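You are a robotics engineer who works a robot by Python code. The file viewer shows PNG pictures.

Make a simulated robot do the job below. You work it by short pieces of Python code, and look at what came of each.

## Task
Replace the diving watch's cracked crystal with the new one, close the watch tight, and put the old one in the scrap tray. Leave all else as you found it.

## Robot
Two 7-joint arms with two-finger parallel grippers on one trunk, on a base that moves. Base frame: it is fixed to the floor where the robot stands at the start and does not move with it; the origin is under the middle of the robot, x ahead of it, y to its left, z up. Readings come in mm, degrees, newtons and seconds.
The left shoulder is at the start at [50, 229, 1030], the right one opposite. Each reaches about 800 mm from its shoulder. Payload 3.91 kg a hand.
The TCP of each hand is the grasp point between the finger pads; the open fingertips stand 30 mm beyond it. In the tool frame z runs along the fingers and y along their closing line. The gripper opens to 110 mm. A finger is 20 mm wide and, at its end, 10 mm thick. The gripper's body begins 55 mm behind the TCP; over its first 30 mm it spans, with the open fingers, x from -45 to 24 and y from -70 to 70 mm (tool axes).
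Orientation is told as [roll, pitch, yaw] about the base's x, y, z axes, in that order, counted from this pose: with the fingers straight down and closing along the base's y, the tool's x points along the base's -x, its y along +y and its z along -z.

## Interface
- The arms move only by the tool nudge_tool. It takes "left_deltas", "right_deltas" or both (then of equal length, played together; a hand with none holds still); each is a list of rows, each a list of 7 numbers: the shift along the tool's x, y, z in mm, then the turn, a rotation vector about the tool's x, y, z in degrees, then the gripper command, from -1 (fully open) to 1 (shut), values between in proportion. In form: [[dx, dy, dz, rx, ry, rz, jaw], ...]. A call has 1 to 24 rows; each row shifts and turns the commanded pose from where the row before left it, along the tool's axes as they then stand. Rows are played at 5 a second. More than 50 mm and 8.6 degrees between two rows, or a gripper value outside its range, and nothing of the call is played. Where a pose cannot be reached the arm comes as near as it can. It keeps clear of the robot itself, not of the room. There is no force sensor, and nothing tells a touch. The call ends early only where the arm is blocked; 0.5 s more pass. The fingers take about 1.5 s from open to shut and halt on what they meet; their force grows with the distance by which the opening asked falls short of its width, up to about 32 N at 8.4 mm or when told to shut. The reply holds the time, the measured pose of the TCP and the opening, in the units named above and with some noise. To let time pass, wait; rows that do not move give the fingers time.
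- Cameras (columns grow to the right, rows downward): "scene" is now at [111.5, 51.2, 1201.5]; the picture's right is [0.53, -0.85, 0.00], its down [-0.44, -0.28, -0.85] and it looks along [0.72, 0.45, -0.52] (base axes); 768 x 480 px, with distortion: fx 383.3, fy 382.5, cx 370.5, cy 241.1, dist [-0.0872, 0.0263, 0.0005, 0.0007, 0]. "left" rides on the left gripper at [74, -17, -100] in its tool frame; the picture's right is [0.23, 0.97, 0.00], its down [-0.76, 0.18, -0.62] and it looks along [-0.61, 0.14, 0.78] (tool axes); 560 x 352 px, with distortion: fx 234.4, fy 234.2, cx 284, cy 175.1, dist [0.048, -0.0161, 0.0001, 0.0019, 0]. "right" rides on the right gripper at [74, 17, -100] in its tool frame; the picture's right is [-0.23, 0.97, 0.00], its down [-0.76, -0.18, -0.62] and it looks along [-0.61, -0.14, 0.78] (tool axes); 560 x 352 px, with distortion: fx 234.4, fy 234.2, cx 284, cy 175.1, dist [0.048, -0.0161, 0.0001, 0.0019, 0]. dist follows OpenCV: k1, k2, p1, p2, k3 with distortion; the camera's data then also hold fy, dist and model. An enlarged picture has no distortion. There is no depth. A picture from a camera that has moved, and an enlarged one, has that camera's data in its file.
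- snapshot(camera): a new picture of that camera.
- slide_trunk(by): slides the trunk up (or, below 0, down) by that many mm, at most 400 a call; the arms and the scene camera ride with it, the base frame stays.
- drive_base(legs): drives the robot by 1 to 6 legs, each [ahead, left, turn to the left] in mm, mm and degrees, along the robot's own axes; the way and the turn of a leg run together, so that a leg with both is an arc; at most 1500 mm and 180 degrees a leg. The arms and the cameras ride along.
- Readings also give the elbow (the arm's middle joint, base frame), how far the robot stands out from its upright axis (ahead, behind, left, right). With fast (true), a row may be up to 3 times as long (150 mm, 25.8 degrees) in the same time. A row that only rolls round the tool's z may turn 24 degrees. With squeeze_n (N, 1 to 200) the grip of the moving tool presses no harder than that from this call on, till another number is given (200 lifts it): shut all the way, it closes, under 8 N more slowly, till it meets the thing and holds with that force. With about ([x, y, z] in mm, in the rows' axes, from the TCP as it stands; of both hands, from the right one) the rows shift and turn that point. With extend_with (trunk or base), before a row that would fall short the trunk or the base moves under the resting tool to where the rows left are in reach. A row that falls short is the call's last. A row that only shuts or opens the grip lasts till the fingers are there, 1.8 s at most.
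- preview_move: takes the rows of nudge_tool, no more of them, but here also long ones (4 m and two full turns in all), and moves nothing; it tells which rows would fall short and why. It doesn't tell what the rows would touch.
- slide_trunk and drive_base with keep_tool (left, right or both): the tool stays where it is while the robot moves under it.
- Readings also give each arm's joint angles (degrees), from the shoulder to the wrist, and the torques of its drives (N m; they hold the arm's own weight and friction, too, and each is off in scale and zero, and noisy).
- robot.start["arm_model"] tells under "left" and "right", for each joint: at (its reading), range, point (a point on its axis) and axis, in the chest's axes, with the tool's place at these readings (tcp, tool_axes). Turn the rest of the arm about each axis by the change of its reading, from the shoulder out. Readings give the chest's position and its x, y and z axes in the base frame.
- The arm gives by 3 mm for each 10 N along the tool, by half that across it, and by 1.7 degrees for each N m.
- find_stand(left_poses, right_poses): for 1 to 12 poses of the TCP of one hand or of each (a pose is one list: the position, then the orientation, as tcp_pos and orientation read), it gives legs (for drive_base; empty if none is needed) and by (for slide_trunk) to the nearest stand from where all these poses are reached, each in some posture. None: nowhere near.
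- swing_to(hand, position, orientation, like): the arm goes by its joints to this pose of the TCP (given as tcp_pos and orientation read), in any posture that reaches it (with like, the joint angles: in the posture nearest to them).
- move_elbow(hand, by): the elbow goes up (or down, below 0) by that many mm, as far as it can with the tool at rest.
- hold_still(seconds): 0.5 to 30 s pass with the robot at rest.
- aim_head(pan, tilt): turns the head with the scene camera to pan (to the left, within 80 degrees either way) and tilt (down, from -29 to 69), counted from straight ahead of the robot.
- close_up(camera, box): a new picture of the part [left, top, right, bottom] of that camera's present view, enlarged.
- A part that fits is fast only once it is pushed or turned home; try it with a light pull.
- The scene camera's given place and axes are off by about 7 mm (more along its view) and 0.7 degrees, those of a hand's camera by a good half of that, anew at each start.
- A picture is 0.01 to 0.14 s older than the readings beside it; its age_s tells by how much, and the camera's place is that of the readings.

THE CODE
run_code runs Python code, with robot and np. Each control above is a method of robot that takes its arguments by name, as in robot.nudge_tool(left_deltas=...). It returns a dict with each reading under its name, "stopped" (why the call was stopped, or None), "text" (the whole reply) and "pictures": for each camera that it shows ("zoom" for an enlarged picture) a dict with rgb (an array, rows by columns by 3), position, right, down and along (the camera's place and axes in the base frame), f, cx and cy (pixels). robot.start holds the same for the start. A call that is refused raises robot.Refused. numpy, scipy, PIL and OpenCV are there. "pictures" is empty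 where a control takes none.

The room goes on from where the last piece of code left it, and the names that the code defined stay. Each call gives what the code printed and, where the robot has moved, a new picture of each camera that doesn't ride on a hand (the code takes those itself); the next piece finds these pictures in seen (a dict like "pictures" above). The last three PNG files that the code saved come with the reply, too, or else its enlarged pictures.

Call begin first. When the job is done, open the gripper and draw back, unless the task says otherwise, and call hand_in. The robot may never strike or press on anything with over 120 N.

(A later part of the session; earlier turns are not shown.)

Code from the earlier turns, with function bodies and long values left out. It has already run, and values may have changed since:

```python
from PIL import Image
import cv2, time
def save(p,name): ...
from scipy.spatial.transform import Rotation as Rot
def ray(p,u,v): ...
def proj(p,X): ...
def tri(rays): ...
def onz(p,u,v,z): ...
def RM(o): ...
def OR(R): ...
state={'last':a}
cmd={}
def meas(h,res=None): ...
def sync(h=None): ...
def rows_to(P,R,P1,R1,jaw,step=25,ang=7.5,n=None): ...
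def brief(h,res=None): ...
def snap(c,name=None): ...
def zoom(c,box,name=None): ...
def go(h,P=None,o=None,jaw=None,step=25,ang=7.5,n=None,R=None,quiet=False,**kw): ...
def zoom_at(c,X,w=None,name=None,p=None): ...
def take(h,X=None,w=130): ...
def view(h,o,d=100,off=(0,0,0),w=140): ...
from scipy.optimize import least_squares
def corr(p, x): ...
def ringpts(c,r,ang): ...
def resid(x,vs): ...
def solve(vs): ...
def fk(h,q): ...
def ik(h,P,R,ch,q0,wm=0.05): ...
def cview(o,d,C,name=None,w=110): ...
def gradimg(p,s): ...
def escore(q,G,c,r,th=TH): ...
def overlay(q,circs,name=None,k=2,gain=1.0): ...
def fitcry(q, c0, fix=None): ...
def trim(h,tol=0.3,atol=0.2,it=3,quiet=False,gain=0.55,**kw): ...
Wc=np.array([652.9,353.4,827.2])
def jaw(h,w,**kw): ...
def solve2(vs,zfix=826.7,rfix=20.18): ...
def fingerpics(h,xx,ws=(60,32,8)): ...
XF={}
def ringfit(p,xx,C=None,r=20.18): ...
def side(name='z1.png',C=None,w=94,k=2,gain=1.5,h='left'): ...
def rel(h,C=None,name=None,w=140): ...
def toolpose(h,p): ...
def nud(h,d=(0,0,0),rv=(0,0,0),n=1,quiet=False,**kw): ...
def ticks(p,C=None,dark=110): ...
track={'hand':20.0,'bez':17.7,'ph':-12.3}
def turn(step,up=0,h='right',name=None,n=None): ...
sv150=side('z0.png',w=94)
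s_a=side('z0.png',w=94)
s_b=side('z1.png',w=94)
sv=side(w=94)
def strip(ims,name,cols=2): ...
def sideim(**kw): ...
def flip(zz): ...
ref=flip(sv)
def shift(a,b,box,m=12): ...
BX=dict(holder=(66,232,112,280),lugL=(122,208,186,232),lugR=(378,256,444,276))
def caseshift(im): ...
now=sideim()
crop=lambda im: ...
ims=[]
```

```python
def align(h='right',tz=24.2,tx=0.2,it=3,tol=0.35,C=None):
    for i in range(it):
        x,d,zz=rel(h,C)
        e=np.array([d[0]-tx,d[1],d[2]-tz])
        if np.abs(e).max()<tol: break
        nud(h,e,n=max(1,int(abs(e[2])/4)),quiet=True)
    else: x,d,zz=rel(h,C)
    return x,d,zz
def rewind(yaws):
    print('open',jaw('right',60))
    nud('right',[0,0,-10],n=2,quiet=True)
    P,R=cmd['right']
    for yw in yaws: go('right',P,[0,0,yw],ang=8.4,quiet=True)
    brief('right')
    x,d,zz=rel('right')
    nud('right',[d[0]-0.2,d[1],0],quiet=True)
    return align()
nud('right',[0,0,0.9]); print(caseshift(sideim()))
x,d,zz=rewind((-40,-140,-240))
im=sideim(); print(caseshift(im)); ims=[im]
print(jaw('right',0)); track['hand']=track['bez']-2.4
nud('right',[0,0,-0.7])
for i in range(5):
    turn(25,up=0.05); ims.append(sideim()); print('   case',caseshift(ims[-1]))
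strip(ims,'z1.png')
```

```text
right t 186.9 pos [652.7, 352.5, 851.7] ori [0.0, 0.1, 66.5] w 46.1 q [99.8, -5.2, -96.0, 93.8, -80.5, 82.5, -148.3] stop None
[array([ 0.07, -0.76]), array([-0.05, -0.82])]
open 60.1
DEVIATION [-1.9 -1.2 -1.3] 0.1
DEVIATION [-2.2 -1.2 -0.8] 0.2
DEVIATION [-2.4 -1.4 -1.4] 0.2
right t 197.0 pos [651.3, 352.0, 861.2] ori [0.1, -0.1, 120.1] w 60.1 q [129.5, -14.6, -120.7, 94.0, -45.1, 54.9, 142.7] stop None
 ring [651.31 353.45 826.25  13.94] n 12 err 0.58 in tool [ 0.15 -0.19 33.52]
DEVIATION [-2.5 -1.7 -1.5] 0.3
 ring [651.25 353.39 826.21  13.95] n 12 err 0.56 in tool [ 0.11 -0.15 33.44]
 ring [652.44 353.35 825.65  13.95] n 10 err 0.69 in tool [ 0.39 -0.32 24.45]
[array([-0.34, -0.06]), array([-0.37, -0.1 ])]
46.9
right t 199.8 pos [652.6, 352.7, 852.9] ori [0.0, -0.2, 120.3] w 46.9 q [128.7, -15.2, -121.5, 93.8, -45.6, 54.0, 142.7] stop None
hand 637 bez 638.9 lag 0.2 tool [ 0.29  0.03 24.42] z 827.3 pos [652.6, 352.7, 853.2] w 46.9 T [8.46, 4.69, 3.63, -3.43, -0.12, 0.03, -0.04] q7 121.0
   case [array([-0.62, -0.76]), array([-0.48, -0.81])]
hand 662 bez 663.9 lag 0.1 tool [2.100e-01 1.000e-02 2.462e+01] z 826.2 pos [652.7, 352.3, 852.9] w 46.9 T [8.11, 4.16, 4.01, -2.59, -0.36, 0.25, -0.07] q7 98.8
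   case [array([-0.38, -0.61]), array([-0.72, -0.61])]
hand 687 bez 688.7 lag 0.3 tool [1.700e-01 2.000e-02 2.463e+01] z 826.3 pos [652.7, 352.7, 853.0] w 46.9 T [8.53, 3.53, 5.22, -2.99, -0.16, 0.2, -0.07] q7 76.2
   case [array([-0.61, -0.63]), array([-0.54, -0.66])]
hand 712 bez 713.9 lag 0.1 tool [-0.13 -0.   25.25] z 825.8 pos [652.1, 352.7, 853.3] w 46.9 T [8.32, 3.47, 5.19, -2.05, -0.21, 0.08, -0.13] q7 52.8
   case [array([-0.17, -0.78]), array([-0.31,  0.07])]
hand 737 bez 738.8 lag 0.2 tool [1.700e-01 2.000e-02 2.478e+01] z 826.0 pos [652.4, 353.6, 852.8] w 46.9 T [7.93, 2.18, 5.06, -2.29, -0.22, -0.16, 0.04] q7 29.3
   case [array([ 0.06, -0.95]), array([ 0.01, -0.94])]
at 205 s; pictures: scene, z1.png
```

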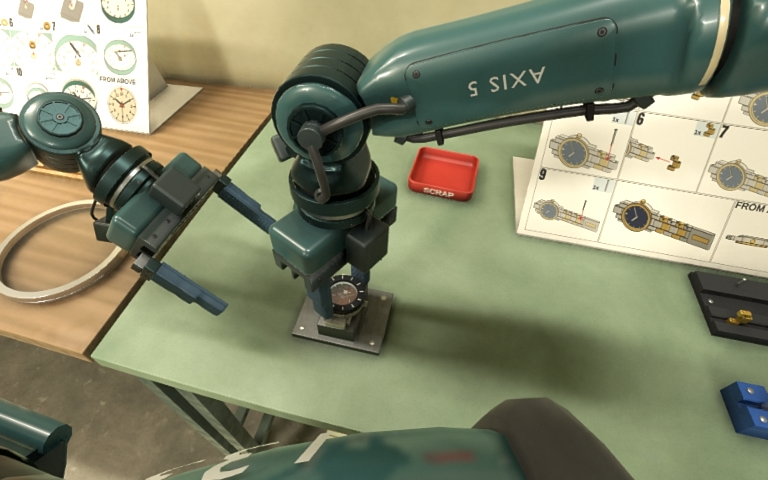

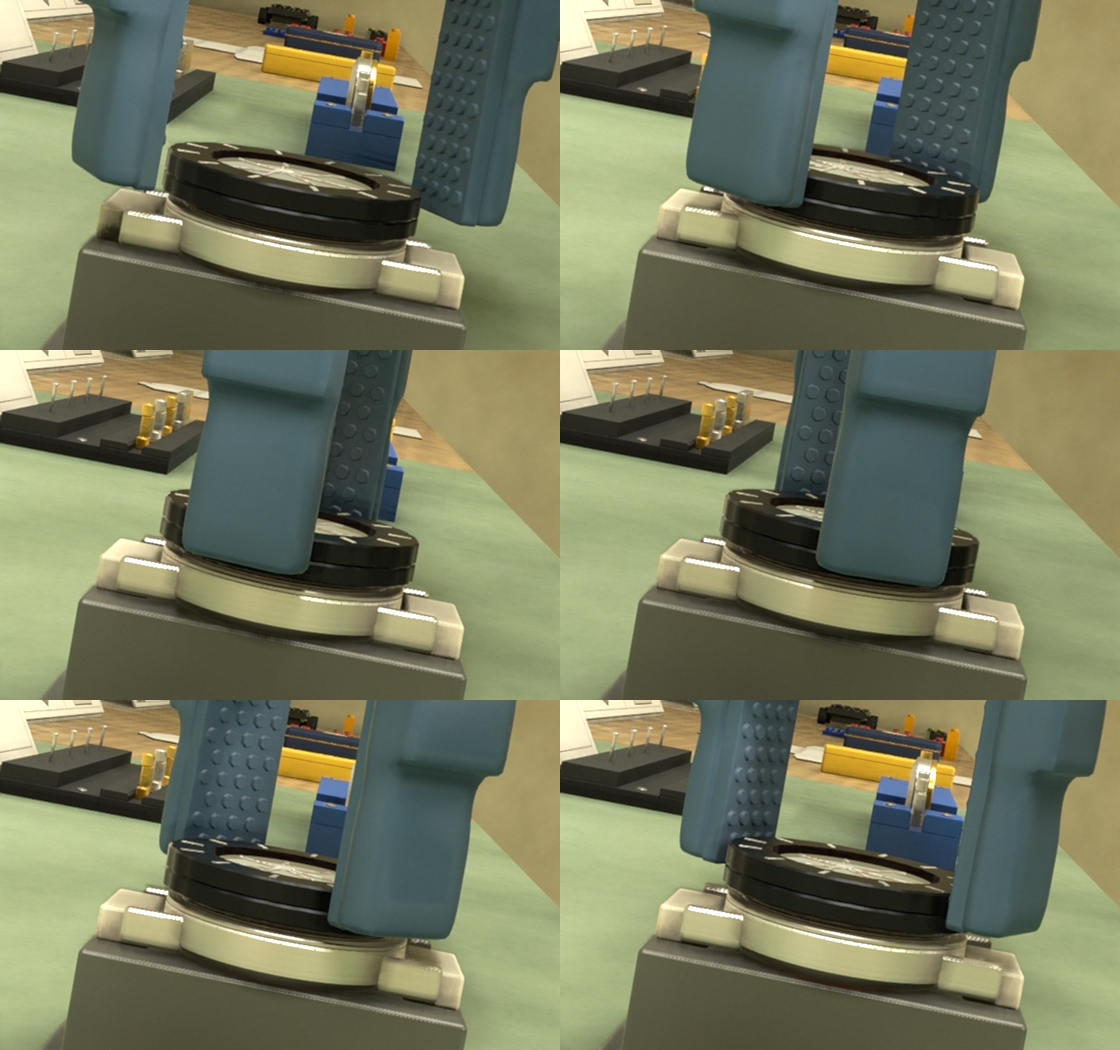

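```python
ims=[]
for i in range(6):
    turn(30,up=0.04); ims.append(sideim()); print('   case',caseshift(ims[-1]))
strip(ims,'z1.png')
```

```text
hand 767 bez 768.9 lag 0.1 tool [ 0.22  0.04 24.68] z 827.5 pos [652.6, 353.7, 852.5] w 46.9 T [8.4, 2.38, 5.71, -1.98, -0.07, -0.06, -0.05] q7 0.4
   case [array([-0.32, -0.65]), array([-0.27, -0.64])]
hand 797 bez 798.8 lag 0.2 tool [1.400e-01 2.000e-02 2.484e+01] z 826.0 pos [653.1, 353.9, 852.8] w 46.9 T [8.78, 2.14, 5.14, -0.94, -0.21, -0.15, -0.03] q7 -29.0
   case [array([-0.82, -0.09]), array([-0.47, -0.2 ])]
hand 827 bez 828.8 lag 0.2 tool [ 0.21  0.05 24.72] z 826.2 pos [653.4, 354.0, 852.8] w 46.9 T [8.79, 1.71, 5.4, -1.74, -0.38, -0.05, -0.11] q7 -58.4
   case [array([-0.95, -0.1 ]), array([-0.8, -0.3])]
hand 857 bez 858.7 lag 0.3 tool [1.400e-01 1.000e-02 2.487e+01] z 826.4 pos [653.3, 353.9, 852.9] w 46.9 T [8.52, 0.93, 5.74, -1.47, -0.08, 0.09, -0.11] q7 -87.6
   case [array([-0.76, -0.21]), array([-0.73, -0.25])]
hand 887 bez 888.9 lag 0.1 tool [ 0.17  0.05 24.77] z 827.5 pos [653.3, 353.9, 852.9] w 46.9 T [8.33, 1.06, 5.81, -1.25, -0.15, 0.03, -0.09] q7 -117.4
   case [array([-0.71, -0.2 ]), array([-0.66, -0.19])]
DEVIATION [-0.9 -1.8 -1.8] 0.4
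hand 917 bez 918.8 lag 0.2 tool [ 0.42  0.18 24.31] z 827.4 pos [653.0, 351.9, 852.8] w 46.9 T [9.71, 1.49, 6.12, -0.76, -0.05, -0.01, 0.08] q7 -147.1
   case [array([-0.59, -0.62]), array([-0.66, -0.6 ])]
at 212 s; pictures: scene, z1.png
```

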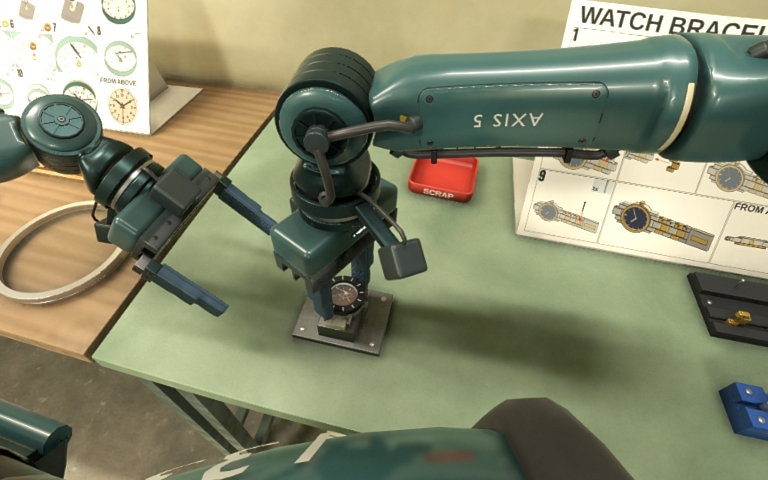

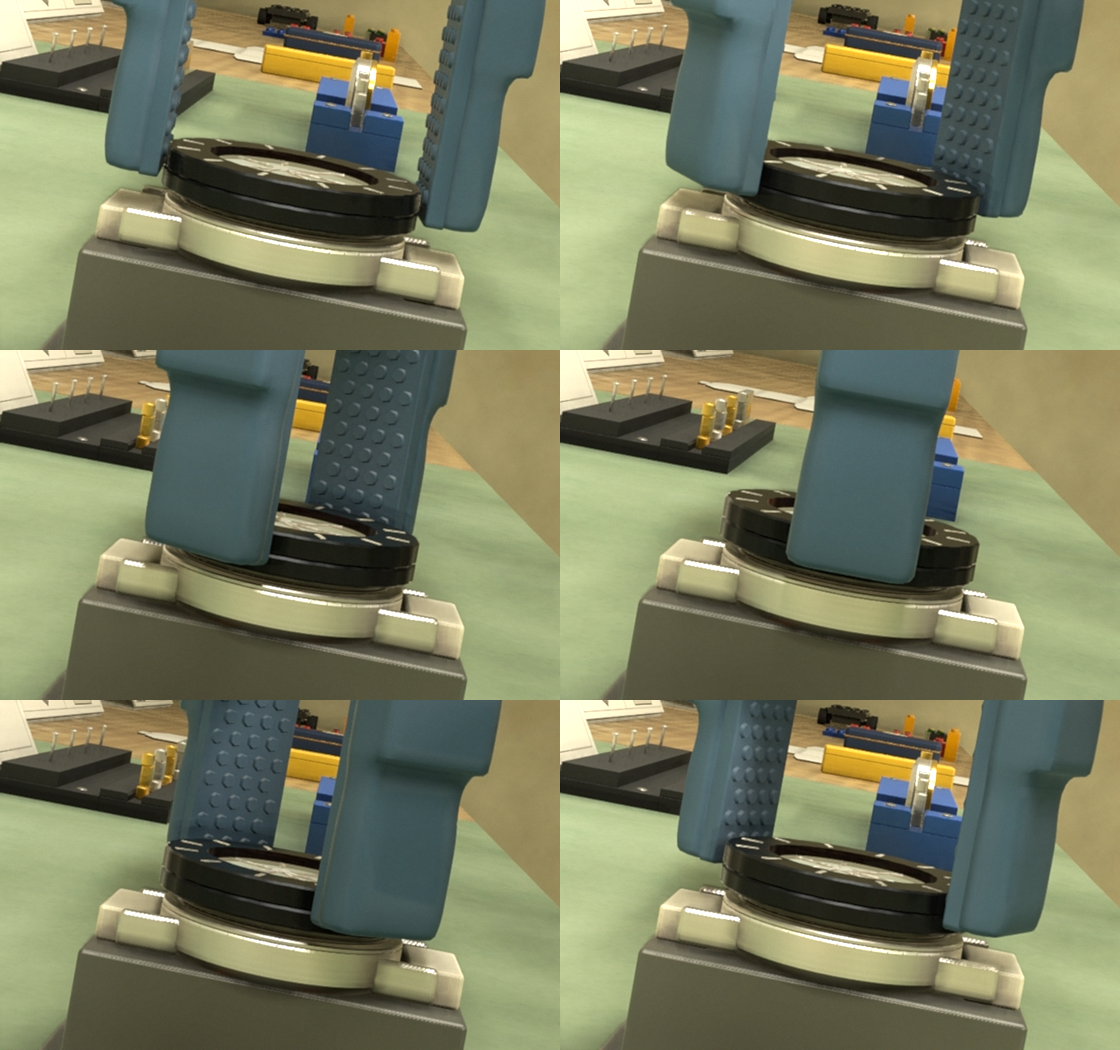

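```python
nud('right',[0,0,0.9]); print(caseshift(sideim()))
x,d,zz=rewind((-40,-140,-240))
im=sideim(); print(caseshift(im)); ims=[im]
print(jaw('right',0)); track['hand']=track['bez']-2.4
nud('right',[0,0,-0.9])
for i in range(5):
    turn(30,up=0.05); ims.append(sideim()); print('   case',caseshift(ims[-1]))
strip(ims,'z1.png')
```

```text
right t 212.8 pos [653.0, 351.9, 852.4] ori [-0.1, -0.1, 65.3] w 46.9 q [99.3, -5.2, -96.5, 93.9, -81.2, 82.1, -147.0] stop None
[array([-0.69, -0.22]), array([-0.82, -0.19])]
open 59.8
DEVIATION [-0.  -0.5 -2.5] 0.3
right t 222.6 pos [653.8, 353.4, 862.0] ori [-0.1, 0.0, 120.1] w 59.8 q [131.1, -15.5, -121.7, 93.7, -42.7, 54.2, 141.2] stop None
 ring [653.72 352.9  827.91 -11.36] n 11 err 0.52 in tool [ 0.57  0.38 34.44]
 ring [653.76 352.84 827.78 -11.32] n 12 err 0.54 in tool [ 0.65  0.39 34.56]
 ring [651.76 353.15 826.82 -11.31] n 8 err 0.55 in tool [-0.2  -0.13 23.78]
 ring [651.71 353.12 826.86 -11.32] n 10 err 0.51 in tool [-0.21 -0.08 23.73]
 ring [652.46 353.66 826.04 -11.31] n 10 err 0.54 in tool [-0.21 -0.14 24.61]
[array([-0.72, -0.15]), array([-0.7 , -0.14])]
46.1
DEVIATION [-0.5 -1.7 -1.8] 0.4
right t 225.8 pos [653.0, 351.7, 853.3] ori [-0.2, 0.0, 120.3] w 46.1 q [130.3, -16.0, -122.6, 93.9, -43.3, 52.9, 141.3] stop None
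hand 946 bez 948.9 lag -0.1 tool [-2.800e-01  1.000e-02  2.499e+01] z 826.5 pos [652.6, 351.9, 853.5] w 46.1 T [8.28, 4.17, 4.24, -2.53, -0.16, -0.12, -0.06] q7 117.4
   case [array([-0.19, -0.33]), array([ 0.04, -0.24])]
hand 976 bez 978.6 lag 0.2 tool [-0.58 -0.06 25.53] z 826.3 pos [653.0, 352.6, 853.7] w 46.1 T [8.23, 3.12, 4.67, -1.33, 0.39, 0.07, -0.1] q7 90.6
   case [array([ 0.4 , -0.38]), array([ 0.22, -0.34])]
hand 1006 bez 1008.7 lag 0.1 tool [-4.40e-01 -2.00e-02  2.53e+01] z 824.7 pos [653.0, 352.9, 853.5] w 46.1 T [8.6, 3.21, 4.73, -2.3, -0.12, 0.09, -0.07] q7 62.5
   case [array([ 0.27, -0.06]), array([ 0.22, -0.01])]
hand 1036 bez 1038.7 lag 0.1 tool [-0.54 -0.03 25.5 ] z 825.6 pos [652.9, 353.0, 853.6] w 46.1 T [8.47, 2.64, 4.88, -2.1, -0.32, 0.15, -0.05] q7 34.2
   case [array([-0.05, -0.19]), array([ 0.1 , -0.07])]
hand 1066 bez 1068.6 lag 0.2 tool [-3.40e-01 -1.00e-02  2.52e+01] z 827.5 pos [652.8, 352.8, 853.7] w 46.1 T [8.78, 2.4, 4.49, -1.74, -0.11, 0.61, 0.0] q7 5.4
   case [array([-0.14, -0.44]), array([-0.45, -0.39])]
at 232 s; pictures: scene, z1.png
```

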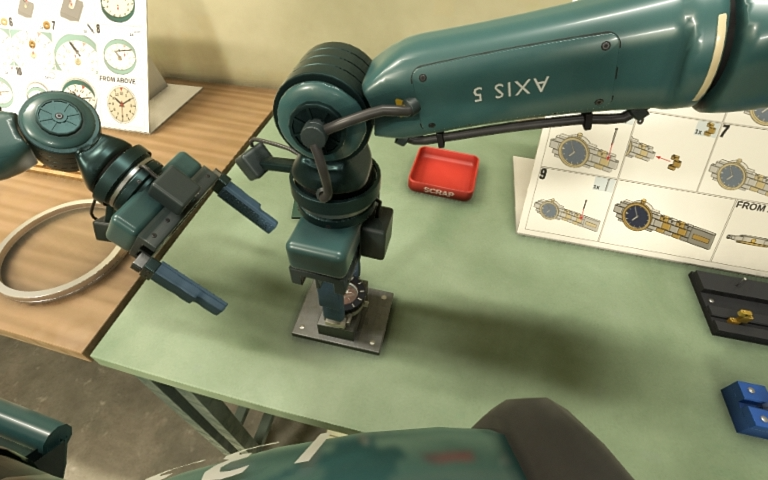

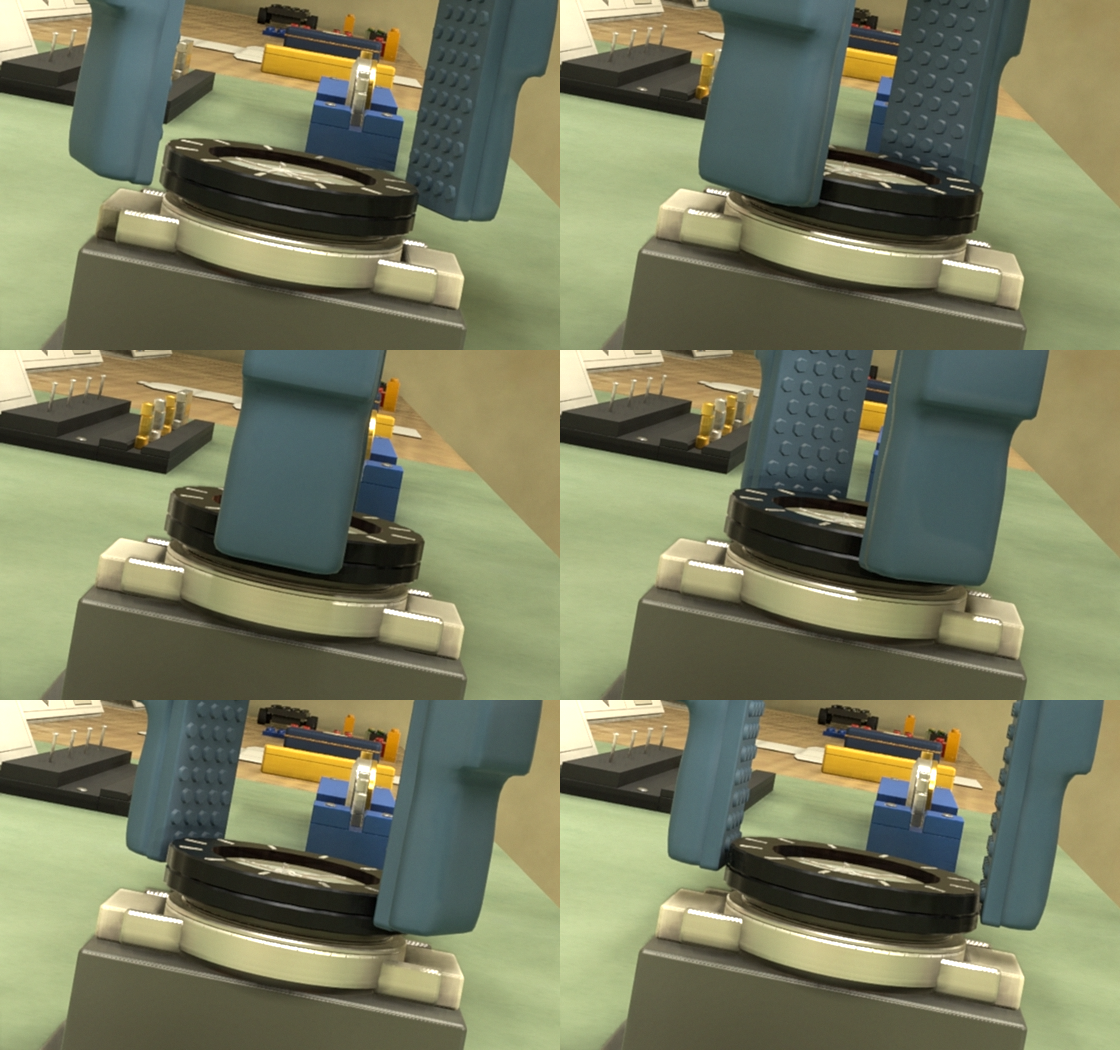

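```python
ims=[]
for i in range(3):
    turn(30,up=0.2); ims.append(sideim()); print('   case',caseshift(ims[-1]))
nud('right',[0,0,-1.3]); ims.append(sideim()); print('   case',caseshift(ims[-1]))
strip(ims,'z1.png')
x,d,zz=rel('right',name='z2.png')
```

```text
hand 1096 bez 1098.9 lag -0.1 tool [-0.27  0.04 25.07] z 826.8 pos [652.7, 352.4, 853.6] w 46.1 T [8.61, 1.49, 5.03, -1.8, -0.16, 0.09, -0.04] q7 -24.1
   case [array([-0.26, -0.22]), array([-0.19, -0.18])]
hand 1126 bez 1128.8 lag -0.0 tool [-0.28  0.03 25.09] z 827.6 pos [652.7, 351.8, 854.3] w 46.1 T [8.67, 1.75, 6.1, -1.67, -0.12, 0.06, 0.02] q7 -53.4
   case [array([-0.44, -0.13]), array([-0.35, -0.17])]
hand 1156 bez 1158.8 lag 0.0 tool [-0.54 -0.05 25.55] z 827.4 pos [651.2, 352.9, 856.5] w 46.1 T [9.58, 0.69, 5.91, -1.15, 0.01, 0.03, -0.03] q7 -82.8
   case [array([-0.35, -0.19]), array([-0.29, -0.06])]
DEVIATION [-1.9 -0.8 -2.2] 0.4
right t 235.7 pos [651.6, 352.6, 855.0] ori [0.0, -0.1, 0.4] w 46.1 q [102.5, -5.7, -98.3, 93.8, -78.1, 79.9, -82.7] stop None
   case [array([-0.37, -0.18]), array([-0.31, -0.06])]
 ring [652.43 353.95 830.16 -11.37] n 12 err 1.7 in tool [-4.400e-01 -2.000e-02  2.539e+01]
at 236 s; pictures: scene, z1.png, z2.png
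```

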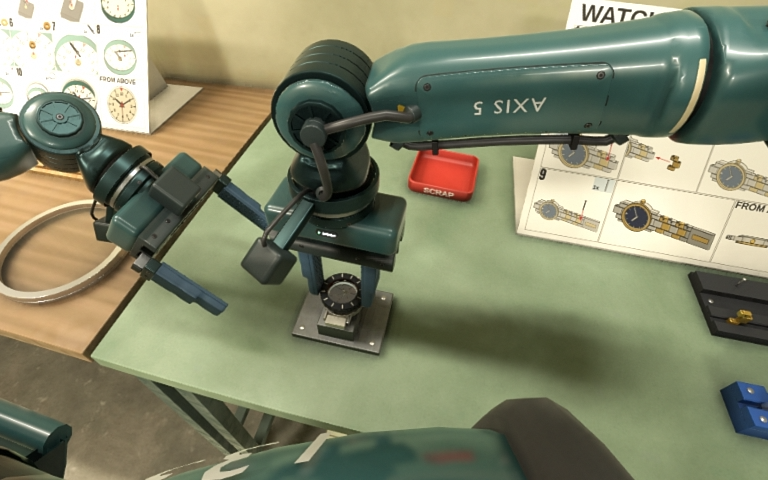

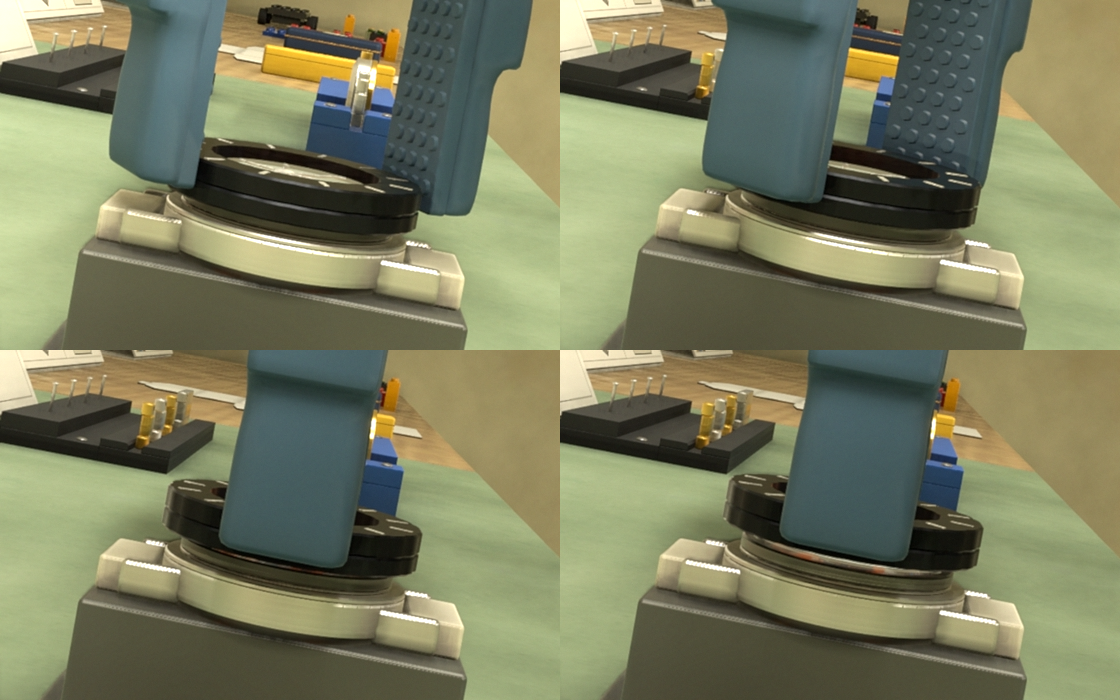

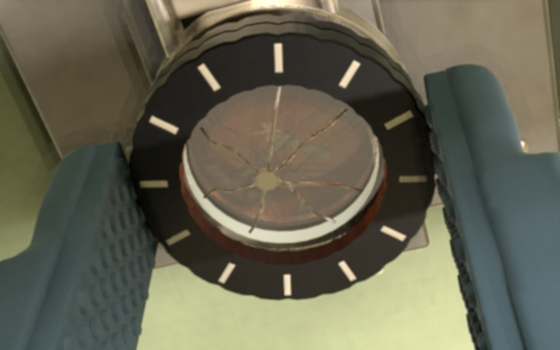

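```python
FREE=(cmd['right'][0].copy(),cmd['right'][1].copy()); FREE_bez=track['bez']; print(FREE[0],OR(FREE[1]))
free_pic=zz
nud('right',[0,0,-4],n=3); a1=sideim(); print(caseshift(a1))
nud('right',[0,0,-16],n=4); 
s_open=side('z1.png',w=94,C=Wc+[0,0,6])
nud('right',[0,0,-40],n=3)
zz=zoom_at('right',Wc,150,'z2.png')
```

```text
[653.45616079 353.43948324 857.23314313] [ 0.00000000e+00  0.00000000e+00 -1.64277669e-14]
DEVIATION [-3.   0.3 -0.8] 0.4
right t 236.6 pos [650.5, 353.7, 860.4] ori [0.0, -0.1, 0.4] w 46.2 q [102.8, -5.5, -97.8, 93.7, -77.7, 80.3, -82.8] stop None
[array([-0.36, -0.18]), array([-0.69, -0.14])]
right t 237.7 pos [652.2, 353.7, 875.9] ori [0.0, -0.1, 0.4] w 0.0 q [104.2, -5.3, -96.2, 93.6, -76.3, 81.9, -83.1] stop None
right t 238.8 pos [652.9, 352.1, 917.4] ori [0.0, 0.0, 0.4] w 0.0 q [107.4, -4.8, -92.1, 92.2, -72.8, 85.8, -84.0] stop None
at 239 s; pictures: scene, z1.png, z2.png
```

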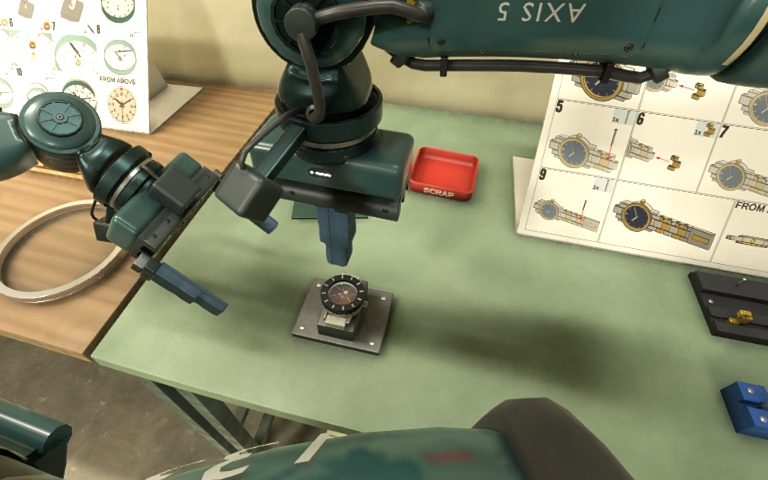

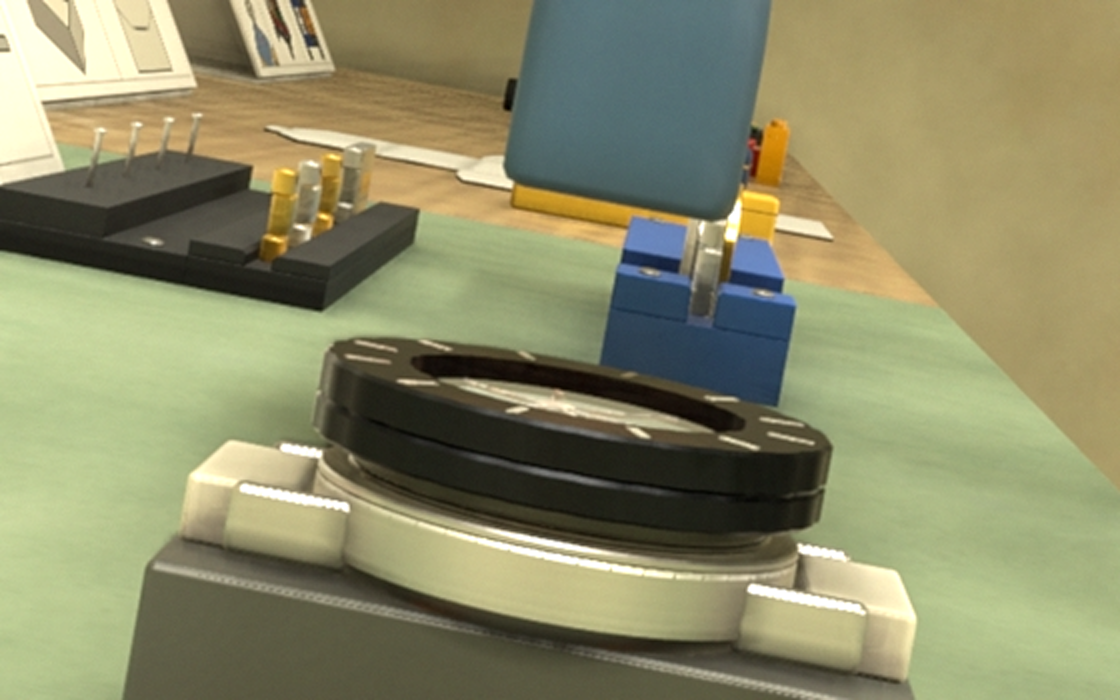

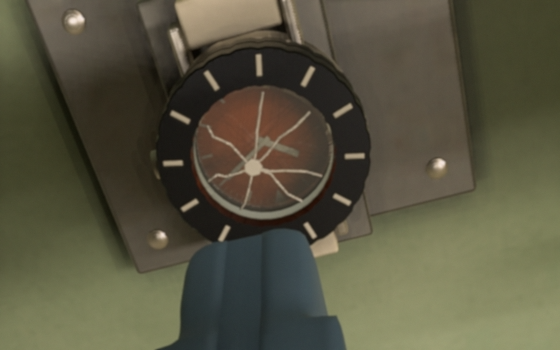

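```python
strip([cv2.resize(ims[-1],None,fx=2,fy=2,interpolation=cv2.INTER_CUBIC),cv2.resize(a1,None,fx=2,fy=2,interpolation=cv2.INTER_CUBIC)],'z0.png',1)
def ringfit6(p,xx,C=None,r=20.18):
    q=corr(p,xx); t=ticks(q,C); k=np.round((t['ang']-t['ph'])/30); C=Wc if C is None else C
    def f(x):
        X=ringpts([0,0,0],r,k*30+x[3])@Rot.from_rotvec(np.radians([x[4],x[5],0])).as_matrix().T+x[:3]
        return (proj(q,X)-t['uv']).ravel()
    s=least_squares(f,np.r_[t['c'],C[2],t['ph'],0,0]); return s.x,t['n'],np.abs(s.fun).max()
print(ringfit6(free_pic,XF['right']))
jaw('right',60)
x,d,zz=rel('right',name='z2.png'); print(ringfit6(zz,XF['right']))
```

```text
(array([ 6.52478284e+02,  3.53928790e+02,  8.30071165e+02, -1.12756443e+01,
        3.11791041e-01, -2.53136684e-01]), 12, np.float64(1.656756655549657))
 ring [651.92 352.36 826.47 -10.52] n 12 err 0.17 in tool [-0.31  0.34 88.65]
(array([ 6.51872467e+02,  3.52372652e+02,  8.26589784e+02, -1.04736273e+01,
        2.73101471e-01,  1.30494382e-01]), 12, np.float64(0.1267908820067305))
at 240 s; pictures: scene, z0.png, z2.png
```

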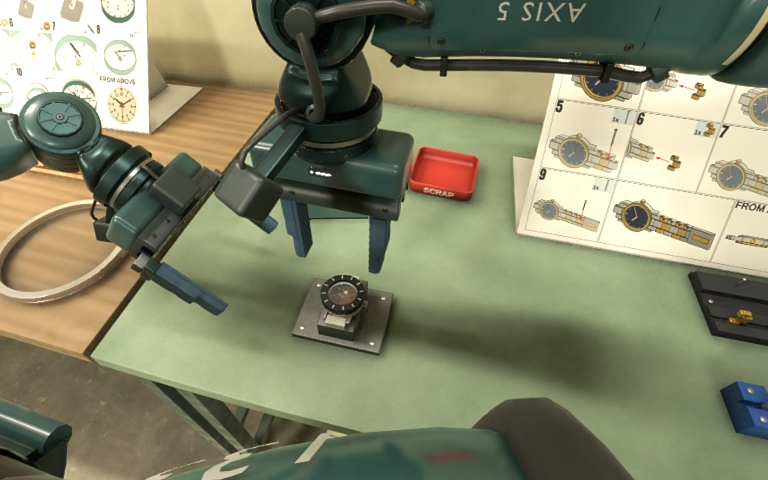

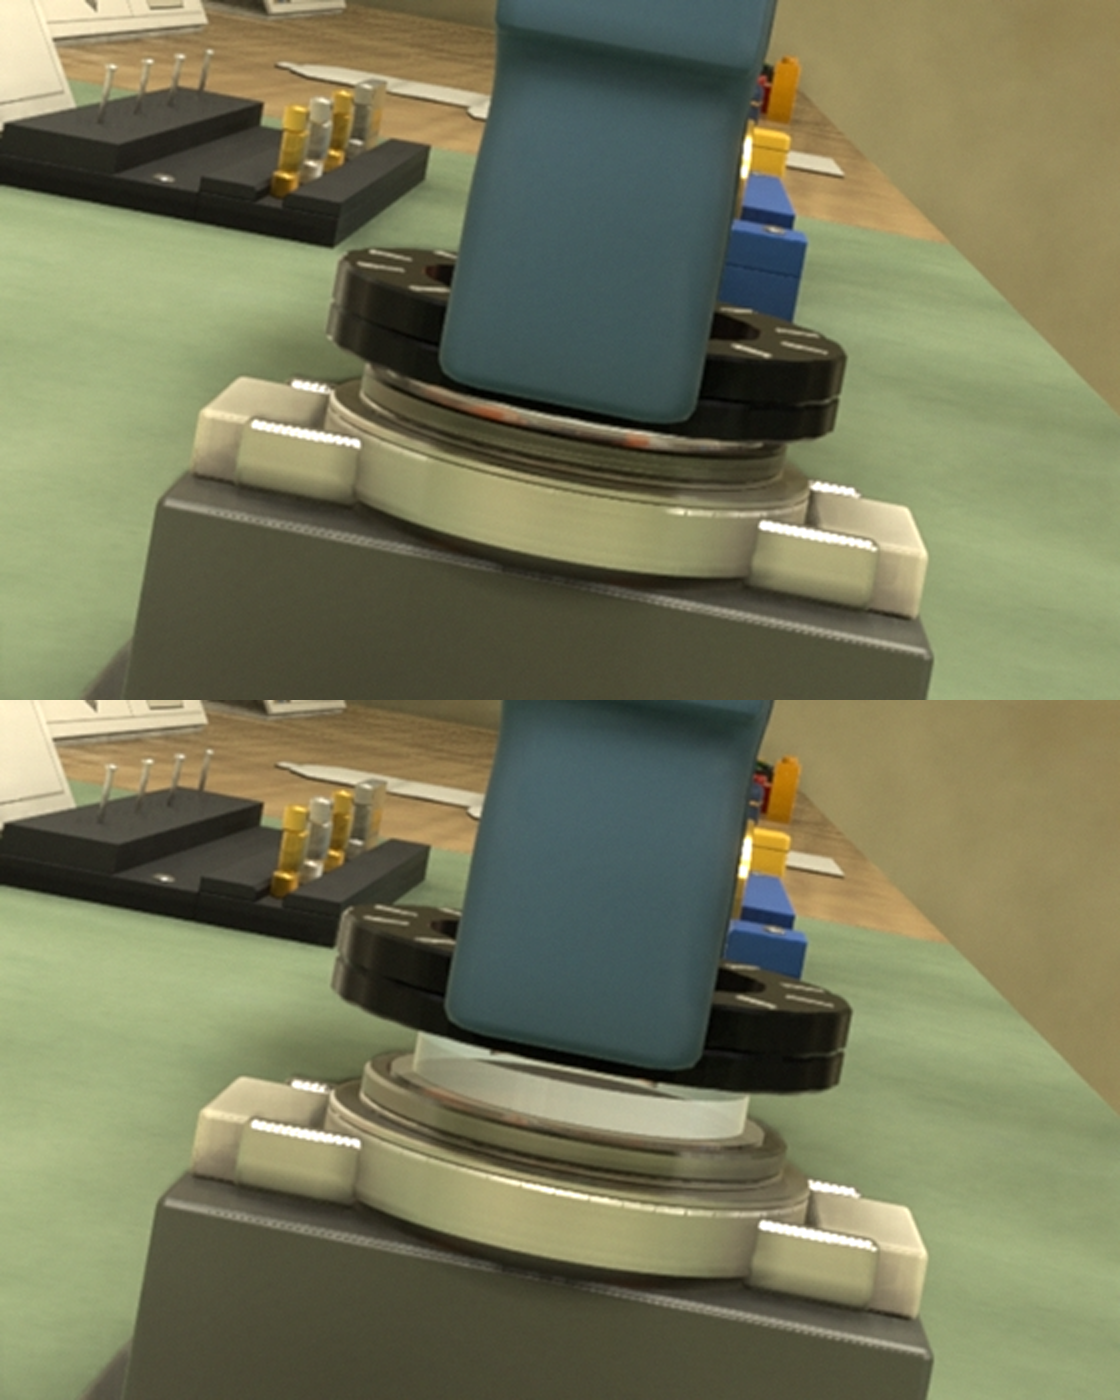

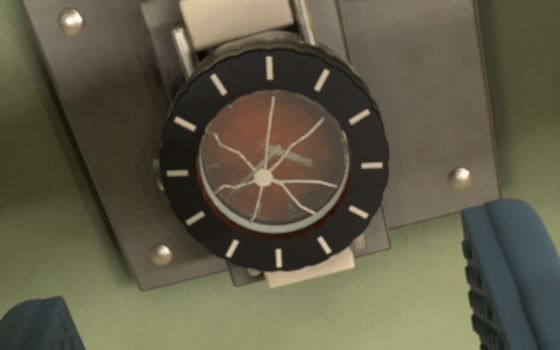

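```python
P,R=cmd['right']
go('right',P-[0,0,50],[0,0,26])
x,d,zz=rel('right'); nud('right',[d[0]-0.2,d[1],0])
x,d,zz=align(tz=21.6,tx=0.3)
save(zz,'z2.png')
sv2=side('z1.png',w=94)
```

```text
right t 241.2 pos [651.4, 352.3, 866.6] ori [0.0, 0.0, 26.7] w 60.5 q [102.0, -5.2, -95.8, 93.8, -78.4, 82.4, -108.7] stop None
 ring [652.69 353.18 826.68 -10.4 ] n 12 err 0.43 in tool [-0.47 -0.19 37.63]
right t 241.6 pos [652.2, 352.5, 866.9] ori [0.0, 0.1, 26.5] w 60.5 q [102.0, -5.2, -95.9, 93.6, -78.5, 82.4, -108.8] stop None
 ring [652.53 354.03 827.33 -10.38] n 12 err 0.48 in tool [ 0.61  0.15 37.53]
 ring [653.86 353.06 826.11 -10.48] n 12 err 0.73 in tool [ 0.6   0.73 21.45]
 ring [653.31 352.99 827.09 -10.46] n 12 err 0.46 in tool [-0.29 -0.31 21.36]
 ring [653.21 353.33 825.87 -10.43] n 12 err 0.52 in tool [ 0.81 -0.11 21.55]
at 244 s; pictures: scene, z2.png, z1.png
```

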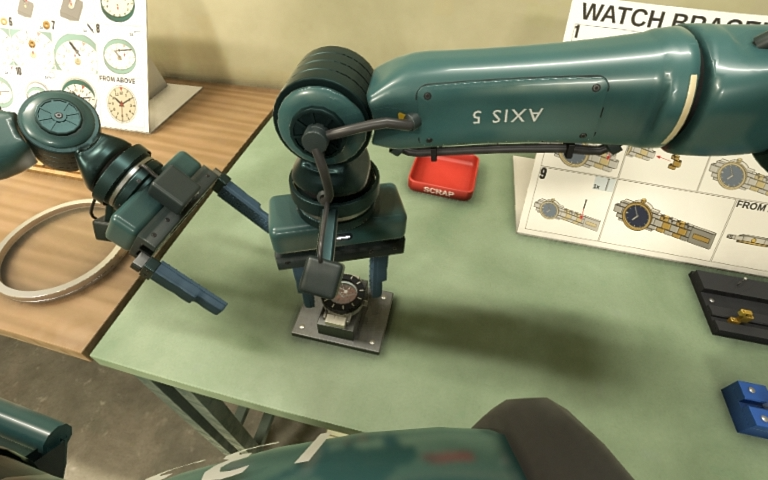

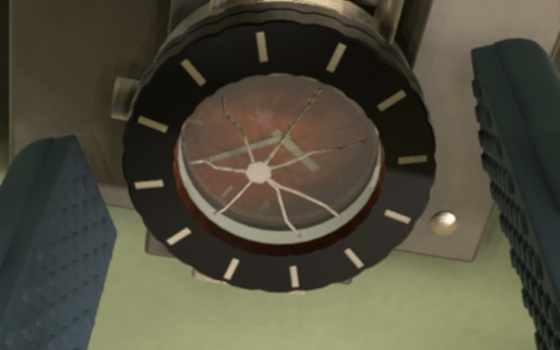

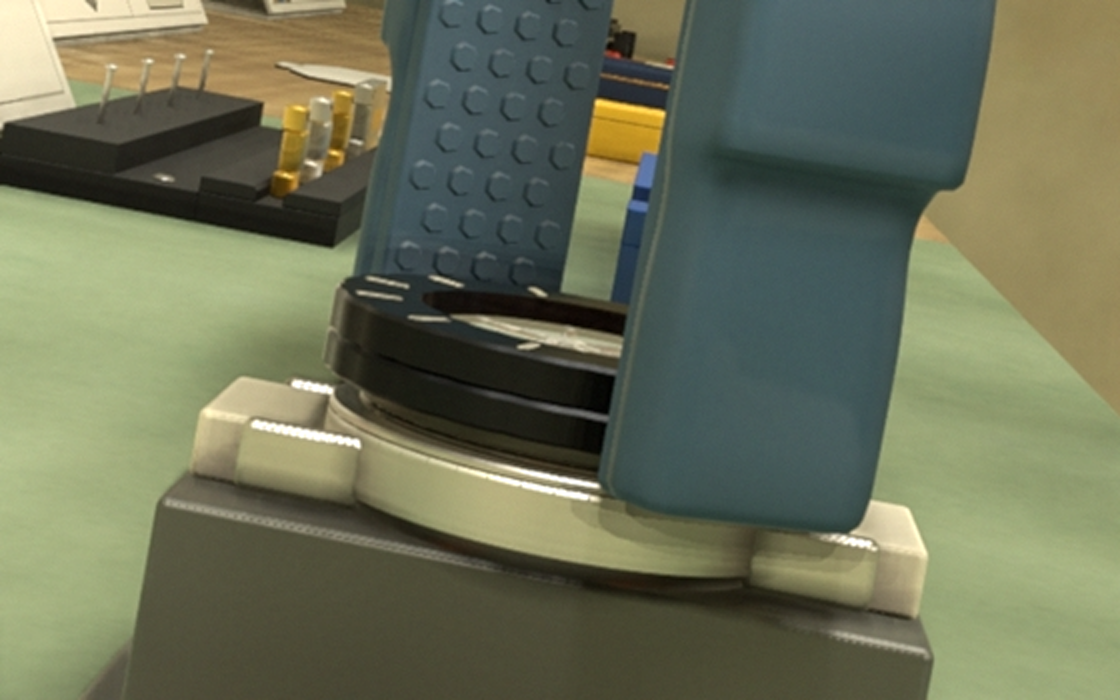

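```python
def inhand(h='right',name=None):
    P,R=meas(h); C=P+R@[0,0,22]
    p=snap(h); q=corr(p,XF[h]); u,v=proj(q,C)[0]; w=140; hh=w*352/560
    zz=zoom(h,[u-w/2,v-hh/2,u+w/2,v+hh/2],name)
    x,n,e=ringfit6(zz,XF[h],C); P,R=toolpose(h,zz)
    nrm=R.T@Rot.from_rotvec(np.radians([x[4],x[5],0])).as_matrix()[:,2]
    d=R.T@(x[:3]-P)
    print('  inhand',d.round(2),'tilt',np.degrees(nrm[:2]).round(2),'ph',x[3].round(2),'n',n,'e',round(e,2),'w',state['last'][h+'_width'])
    return d,nrm,x
print(jaw('right',0,squeeze_n=15))
inhand()
GRIP=(cmd['right'][0].copy(),cmd['right'][1].copy())
ims=[]
for i in range(4):
    nud('right',[0,0,-2],quiet=True); inhand(); ims.append(sideim()); cs=caseshift(ims[-1]); print('   case',cs)
    if cs[0][1]<-1.2: break
strip(ims,'z1.png')
```

```text
46.8
  inhand [ 6.400e-01 -1.000e-02  2.157e+01] tilt [ 0.23 -0.38] ph -10.33 n 12 e 1.82 w 46.8
DEVIATION [-1.9 -1.3 -1.7] 0.5
  inhand [ 0.66 -0.   21.55] tilt [ 0.2 -0.4] ph -10.25 n 12 e 1.6 w 46.8
   case [array([ 0.2 , -2.24]), array([ 2.24, -1.87])]
at 246 s; pictures: scene, z1.png
```

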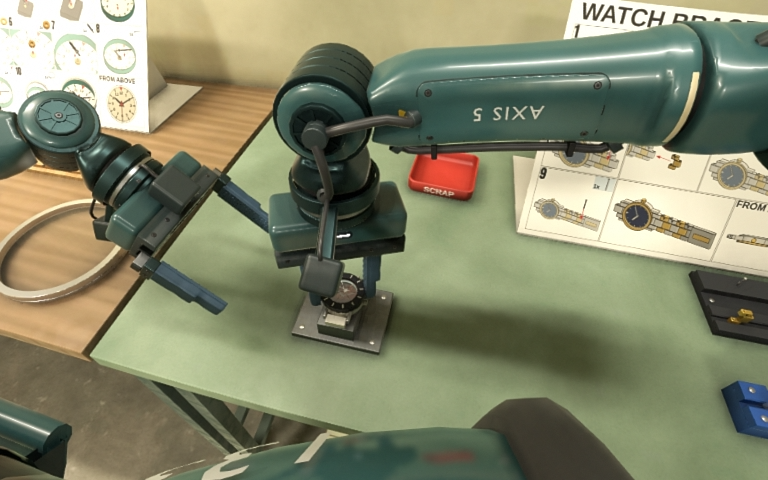

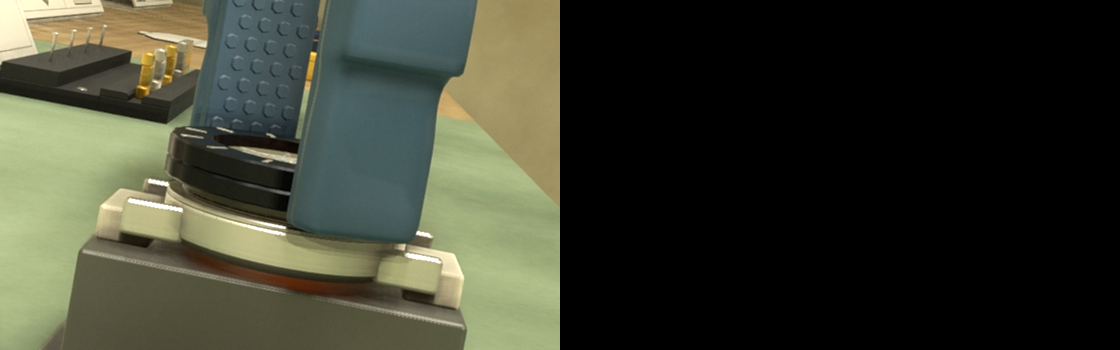

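```python
nud('right',[0,0,1.3],quiet=True); ims=[sideim()]; print(caseshift(ims[-1]))
track['bez']=1159.7; track['hand']=track['bez']-2.4
for i in range(3):
    turn(15,up=0.03); ims.append(sideim()); print('   case',caseshift(ims[-1]))
strip(ims,'z1.png')
```

```text
[array([-0.43, -1.12]), array([ 2.19, -0.44])]
hand 1172 bez 1162.9 lag 11.8 tool [ 1.09  0.06 21.6 ] z 827.5 pos [652.1, 352.9, 851.9] w 47.2 T [8.99, 0.97, 6.16, -1.16, -0.18, 0.12, -0.3] q7 -123.1
   case [array([ 0.06, -1.23]), array([ 2.24, -2.28])]
hand 1187 bez 1162.9 lag 26.8 tool [ 1.37  0.06 22.08] z 826.3 pos [652.1, 353.2, 852.0] w 46.8 T [9.04, 0.85, 5.81, -0.64, -0.25, -0.02, -0.31] q7 -137.7
   case [array([-0.09, -0.91]), array([-0.65,  0.18])]
hand 1202 bez 1162.8 lag 41.9 tool [ 0.92  0.06 22.22] z 828.0 pos [651.9, 353.0, 851.8] w 46.7 T [9.19, 0.7, 5.78, -0.67, -0.17, -0.08, -0.14] q7 -153.1
   case [array([-0.36, -0.32]), array([-0.39, -0.42])]
at 249 s; pictures: scene, z1.png
```

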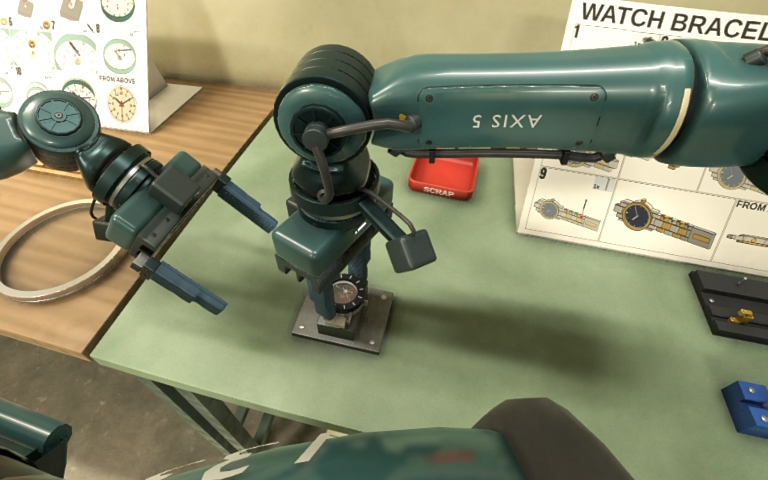

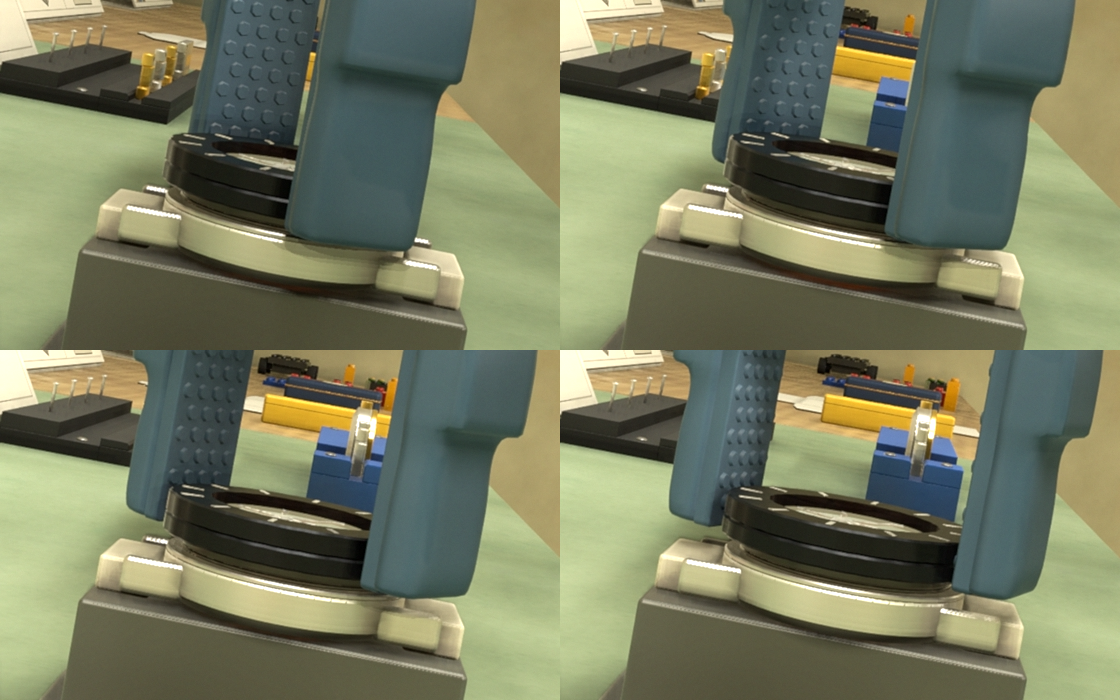

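```python
nud('right',[0,0,0.4],quiet=True)
print(jaw('right',62))
nud('right',[0,0,-25],n=3)
x,d,zz=rel('right',name='z2.png'); print(ringfit6(zz,XF['right']))
s3=side('z1.png',w=94); print(caseshift(flip(s3)))
zz=zoom_at('scene',Wc,128,'z0.png')
```

```text
62.1
right t 251.1 pos [653.2, 353.5, 875.8] ori [0.1, -0.1, 71.3] w 62.1 q [100.3, -5.0, -92.6, 93.3, -79.8, 85.8, -153.5] stop None
 ring [653.17 353.71 827.55  -7.47] n 12 err 0.32 in tool [1.200e+00 1.000e-02 4.732e+01]
(array([ 6.53150597e+02,  3.53682972e+02,  8.27608908e+02, -7.45290394e+00,
       -5.78227962e-02,  1.15920711e-01]), 12, np.float64(0.27441455900031997))
[array([-0.38, -0.14]), array([-0.43, -0.17])]
at 251 s; pictures: scene, z2.png, z1.png, z0.png
```

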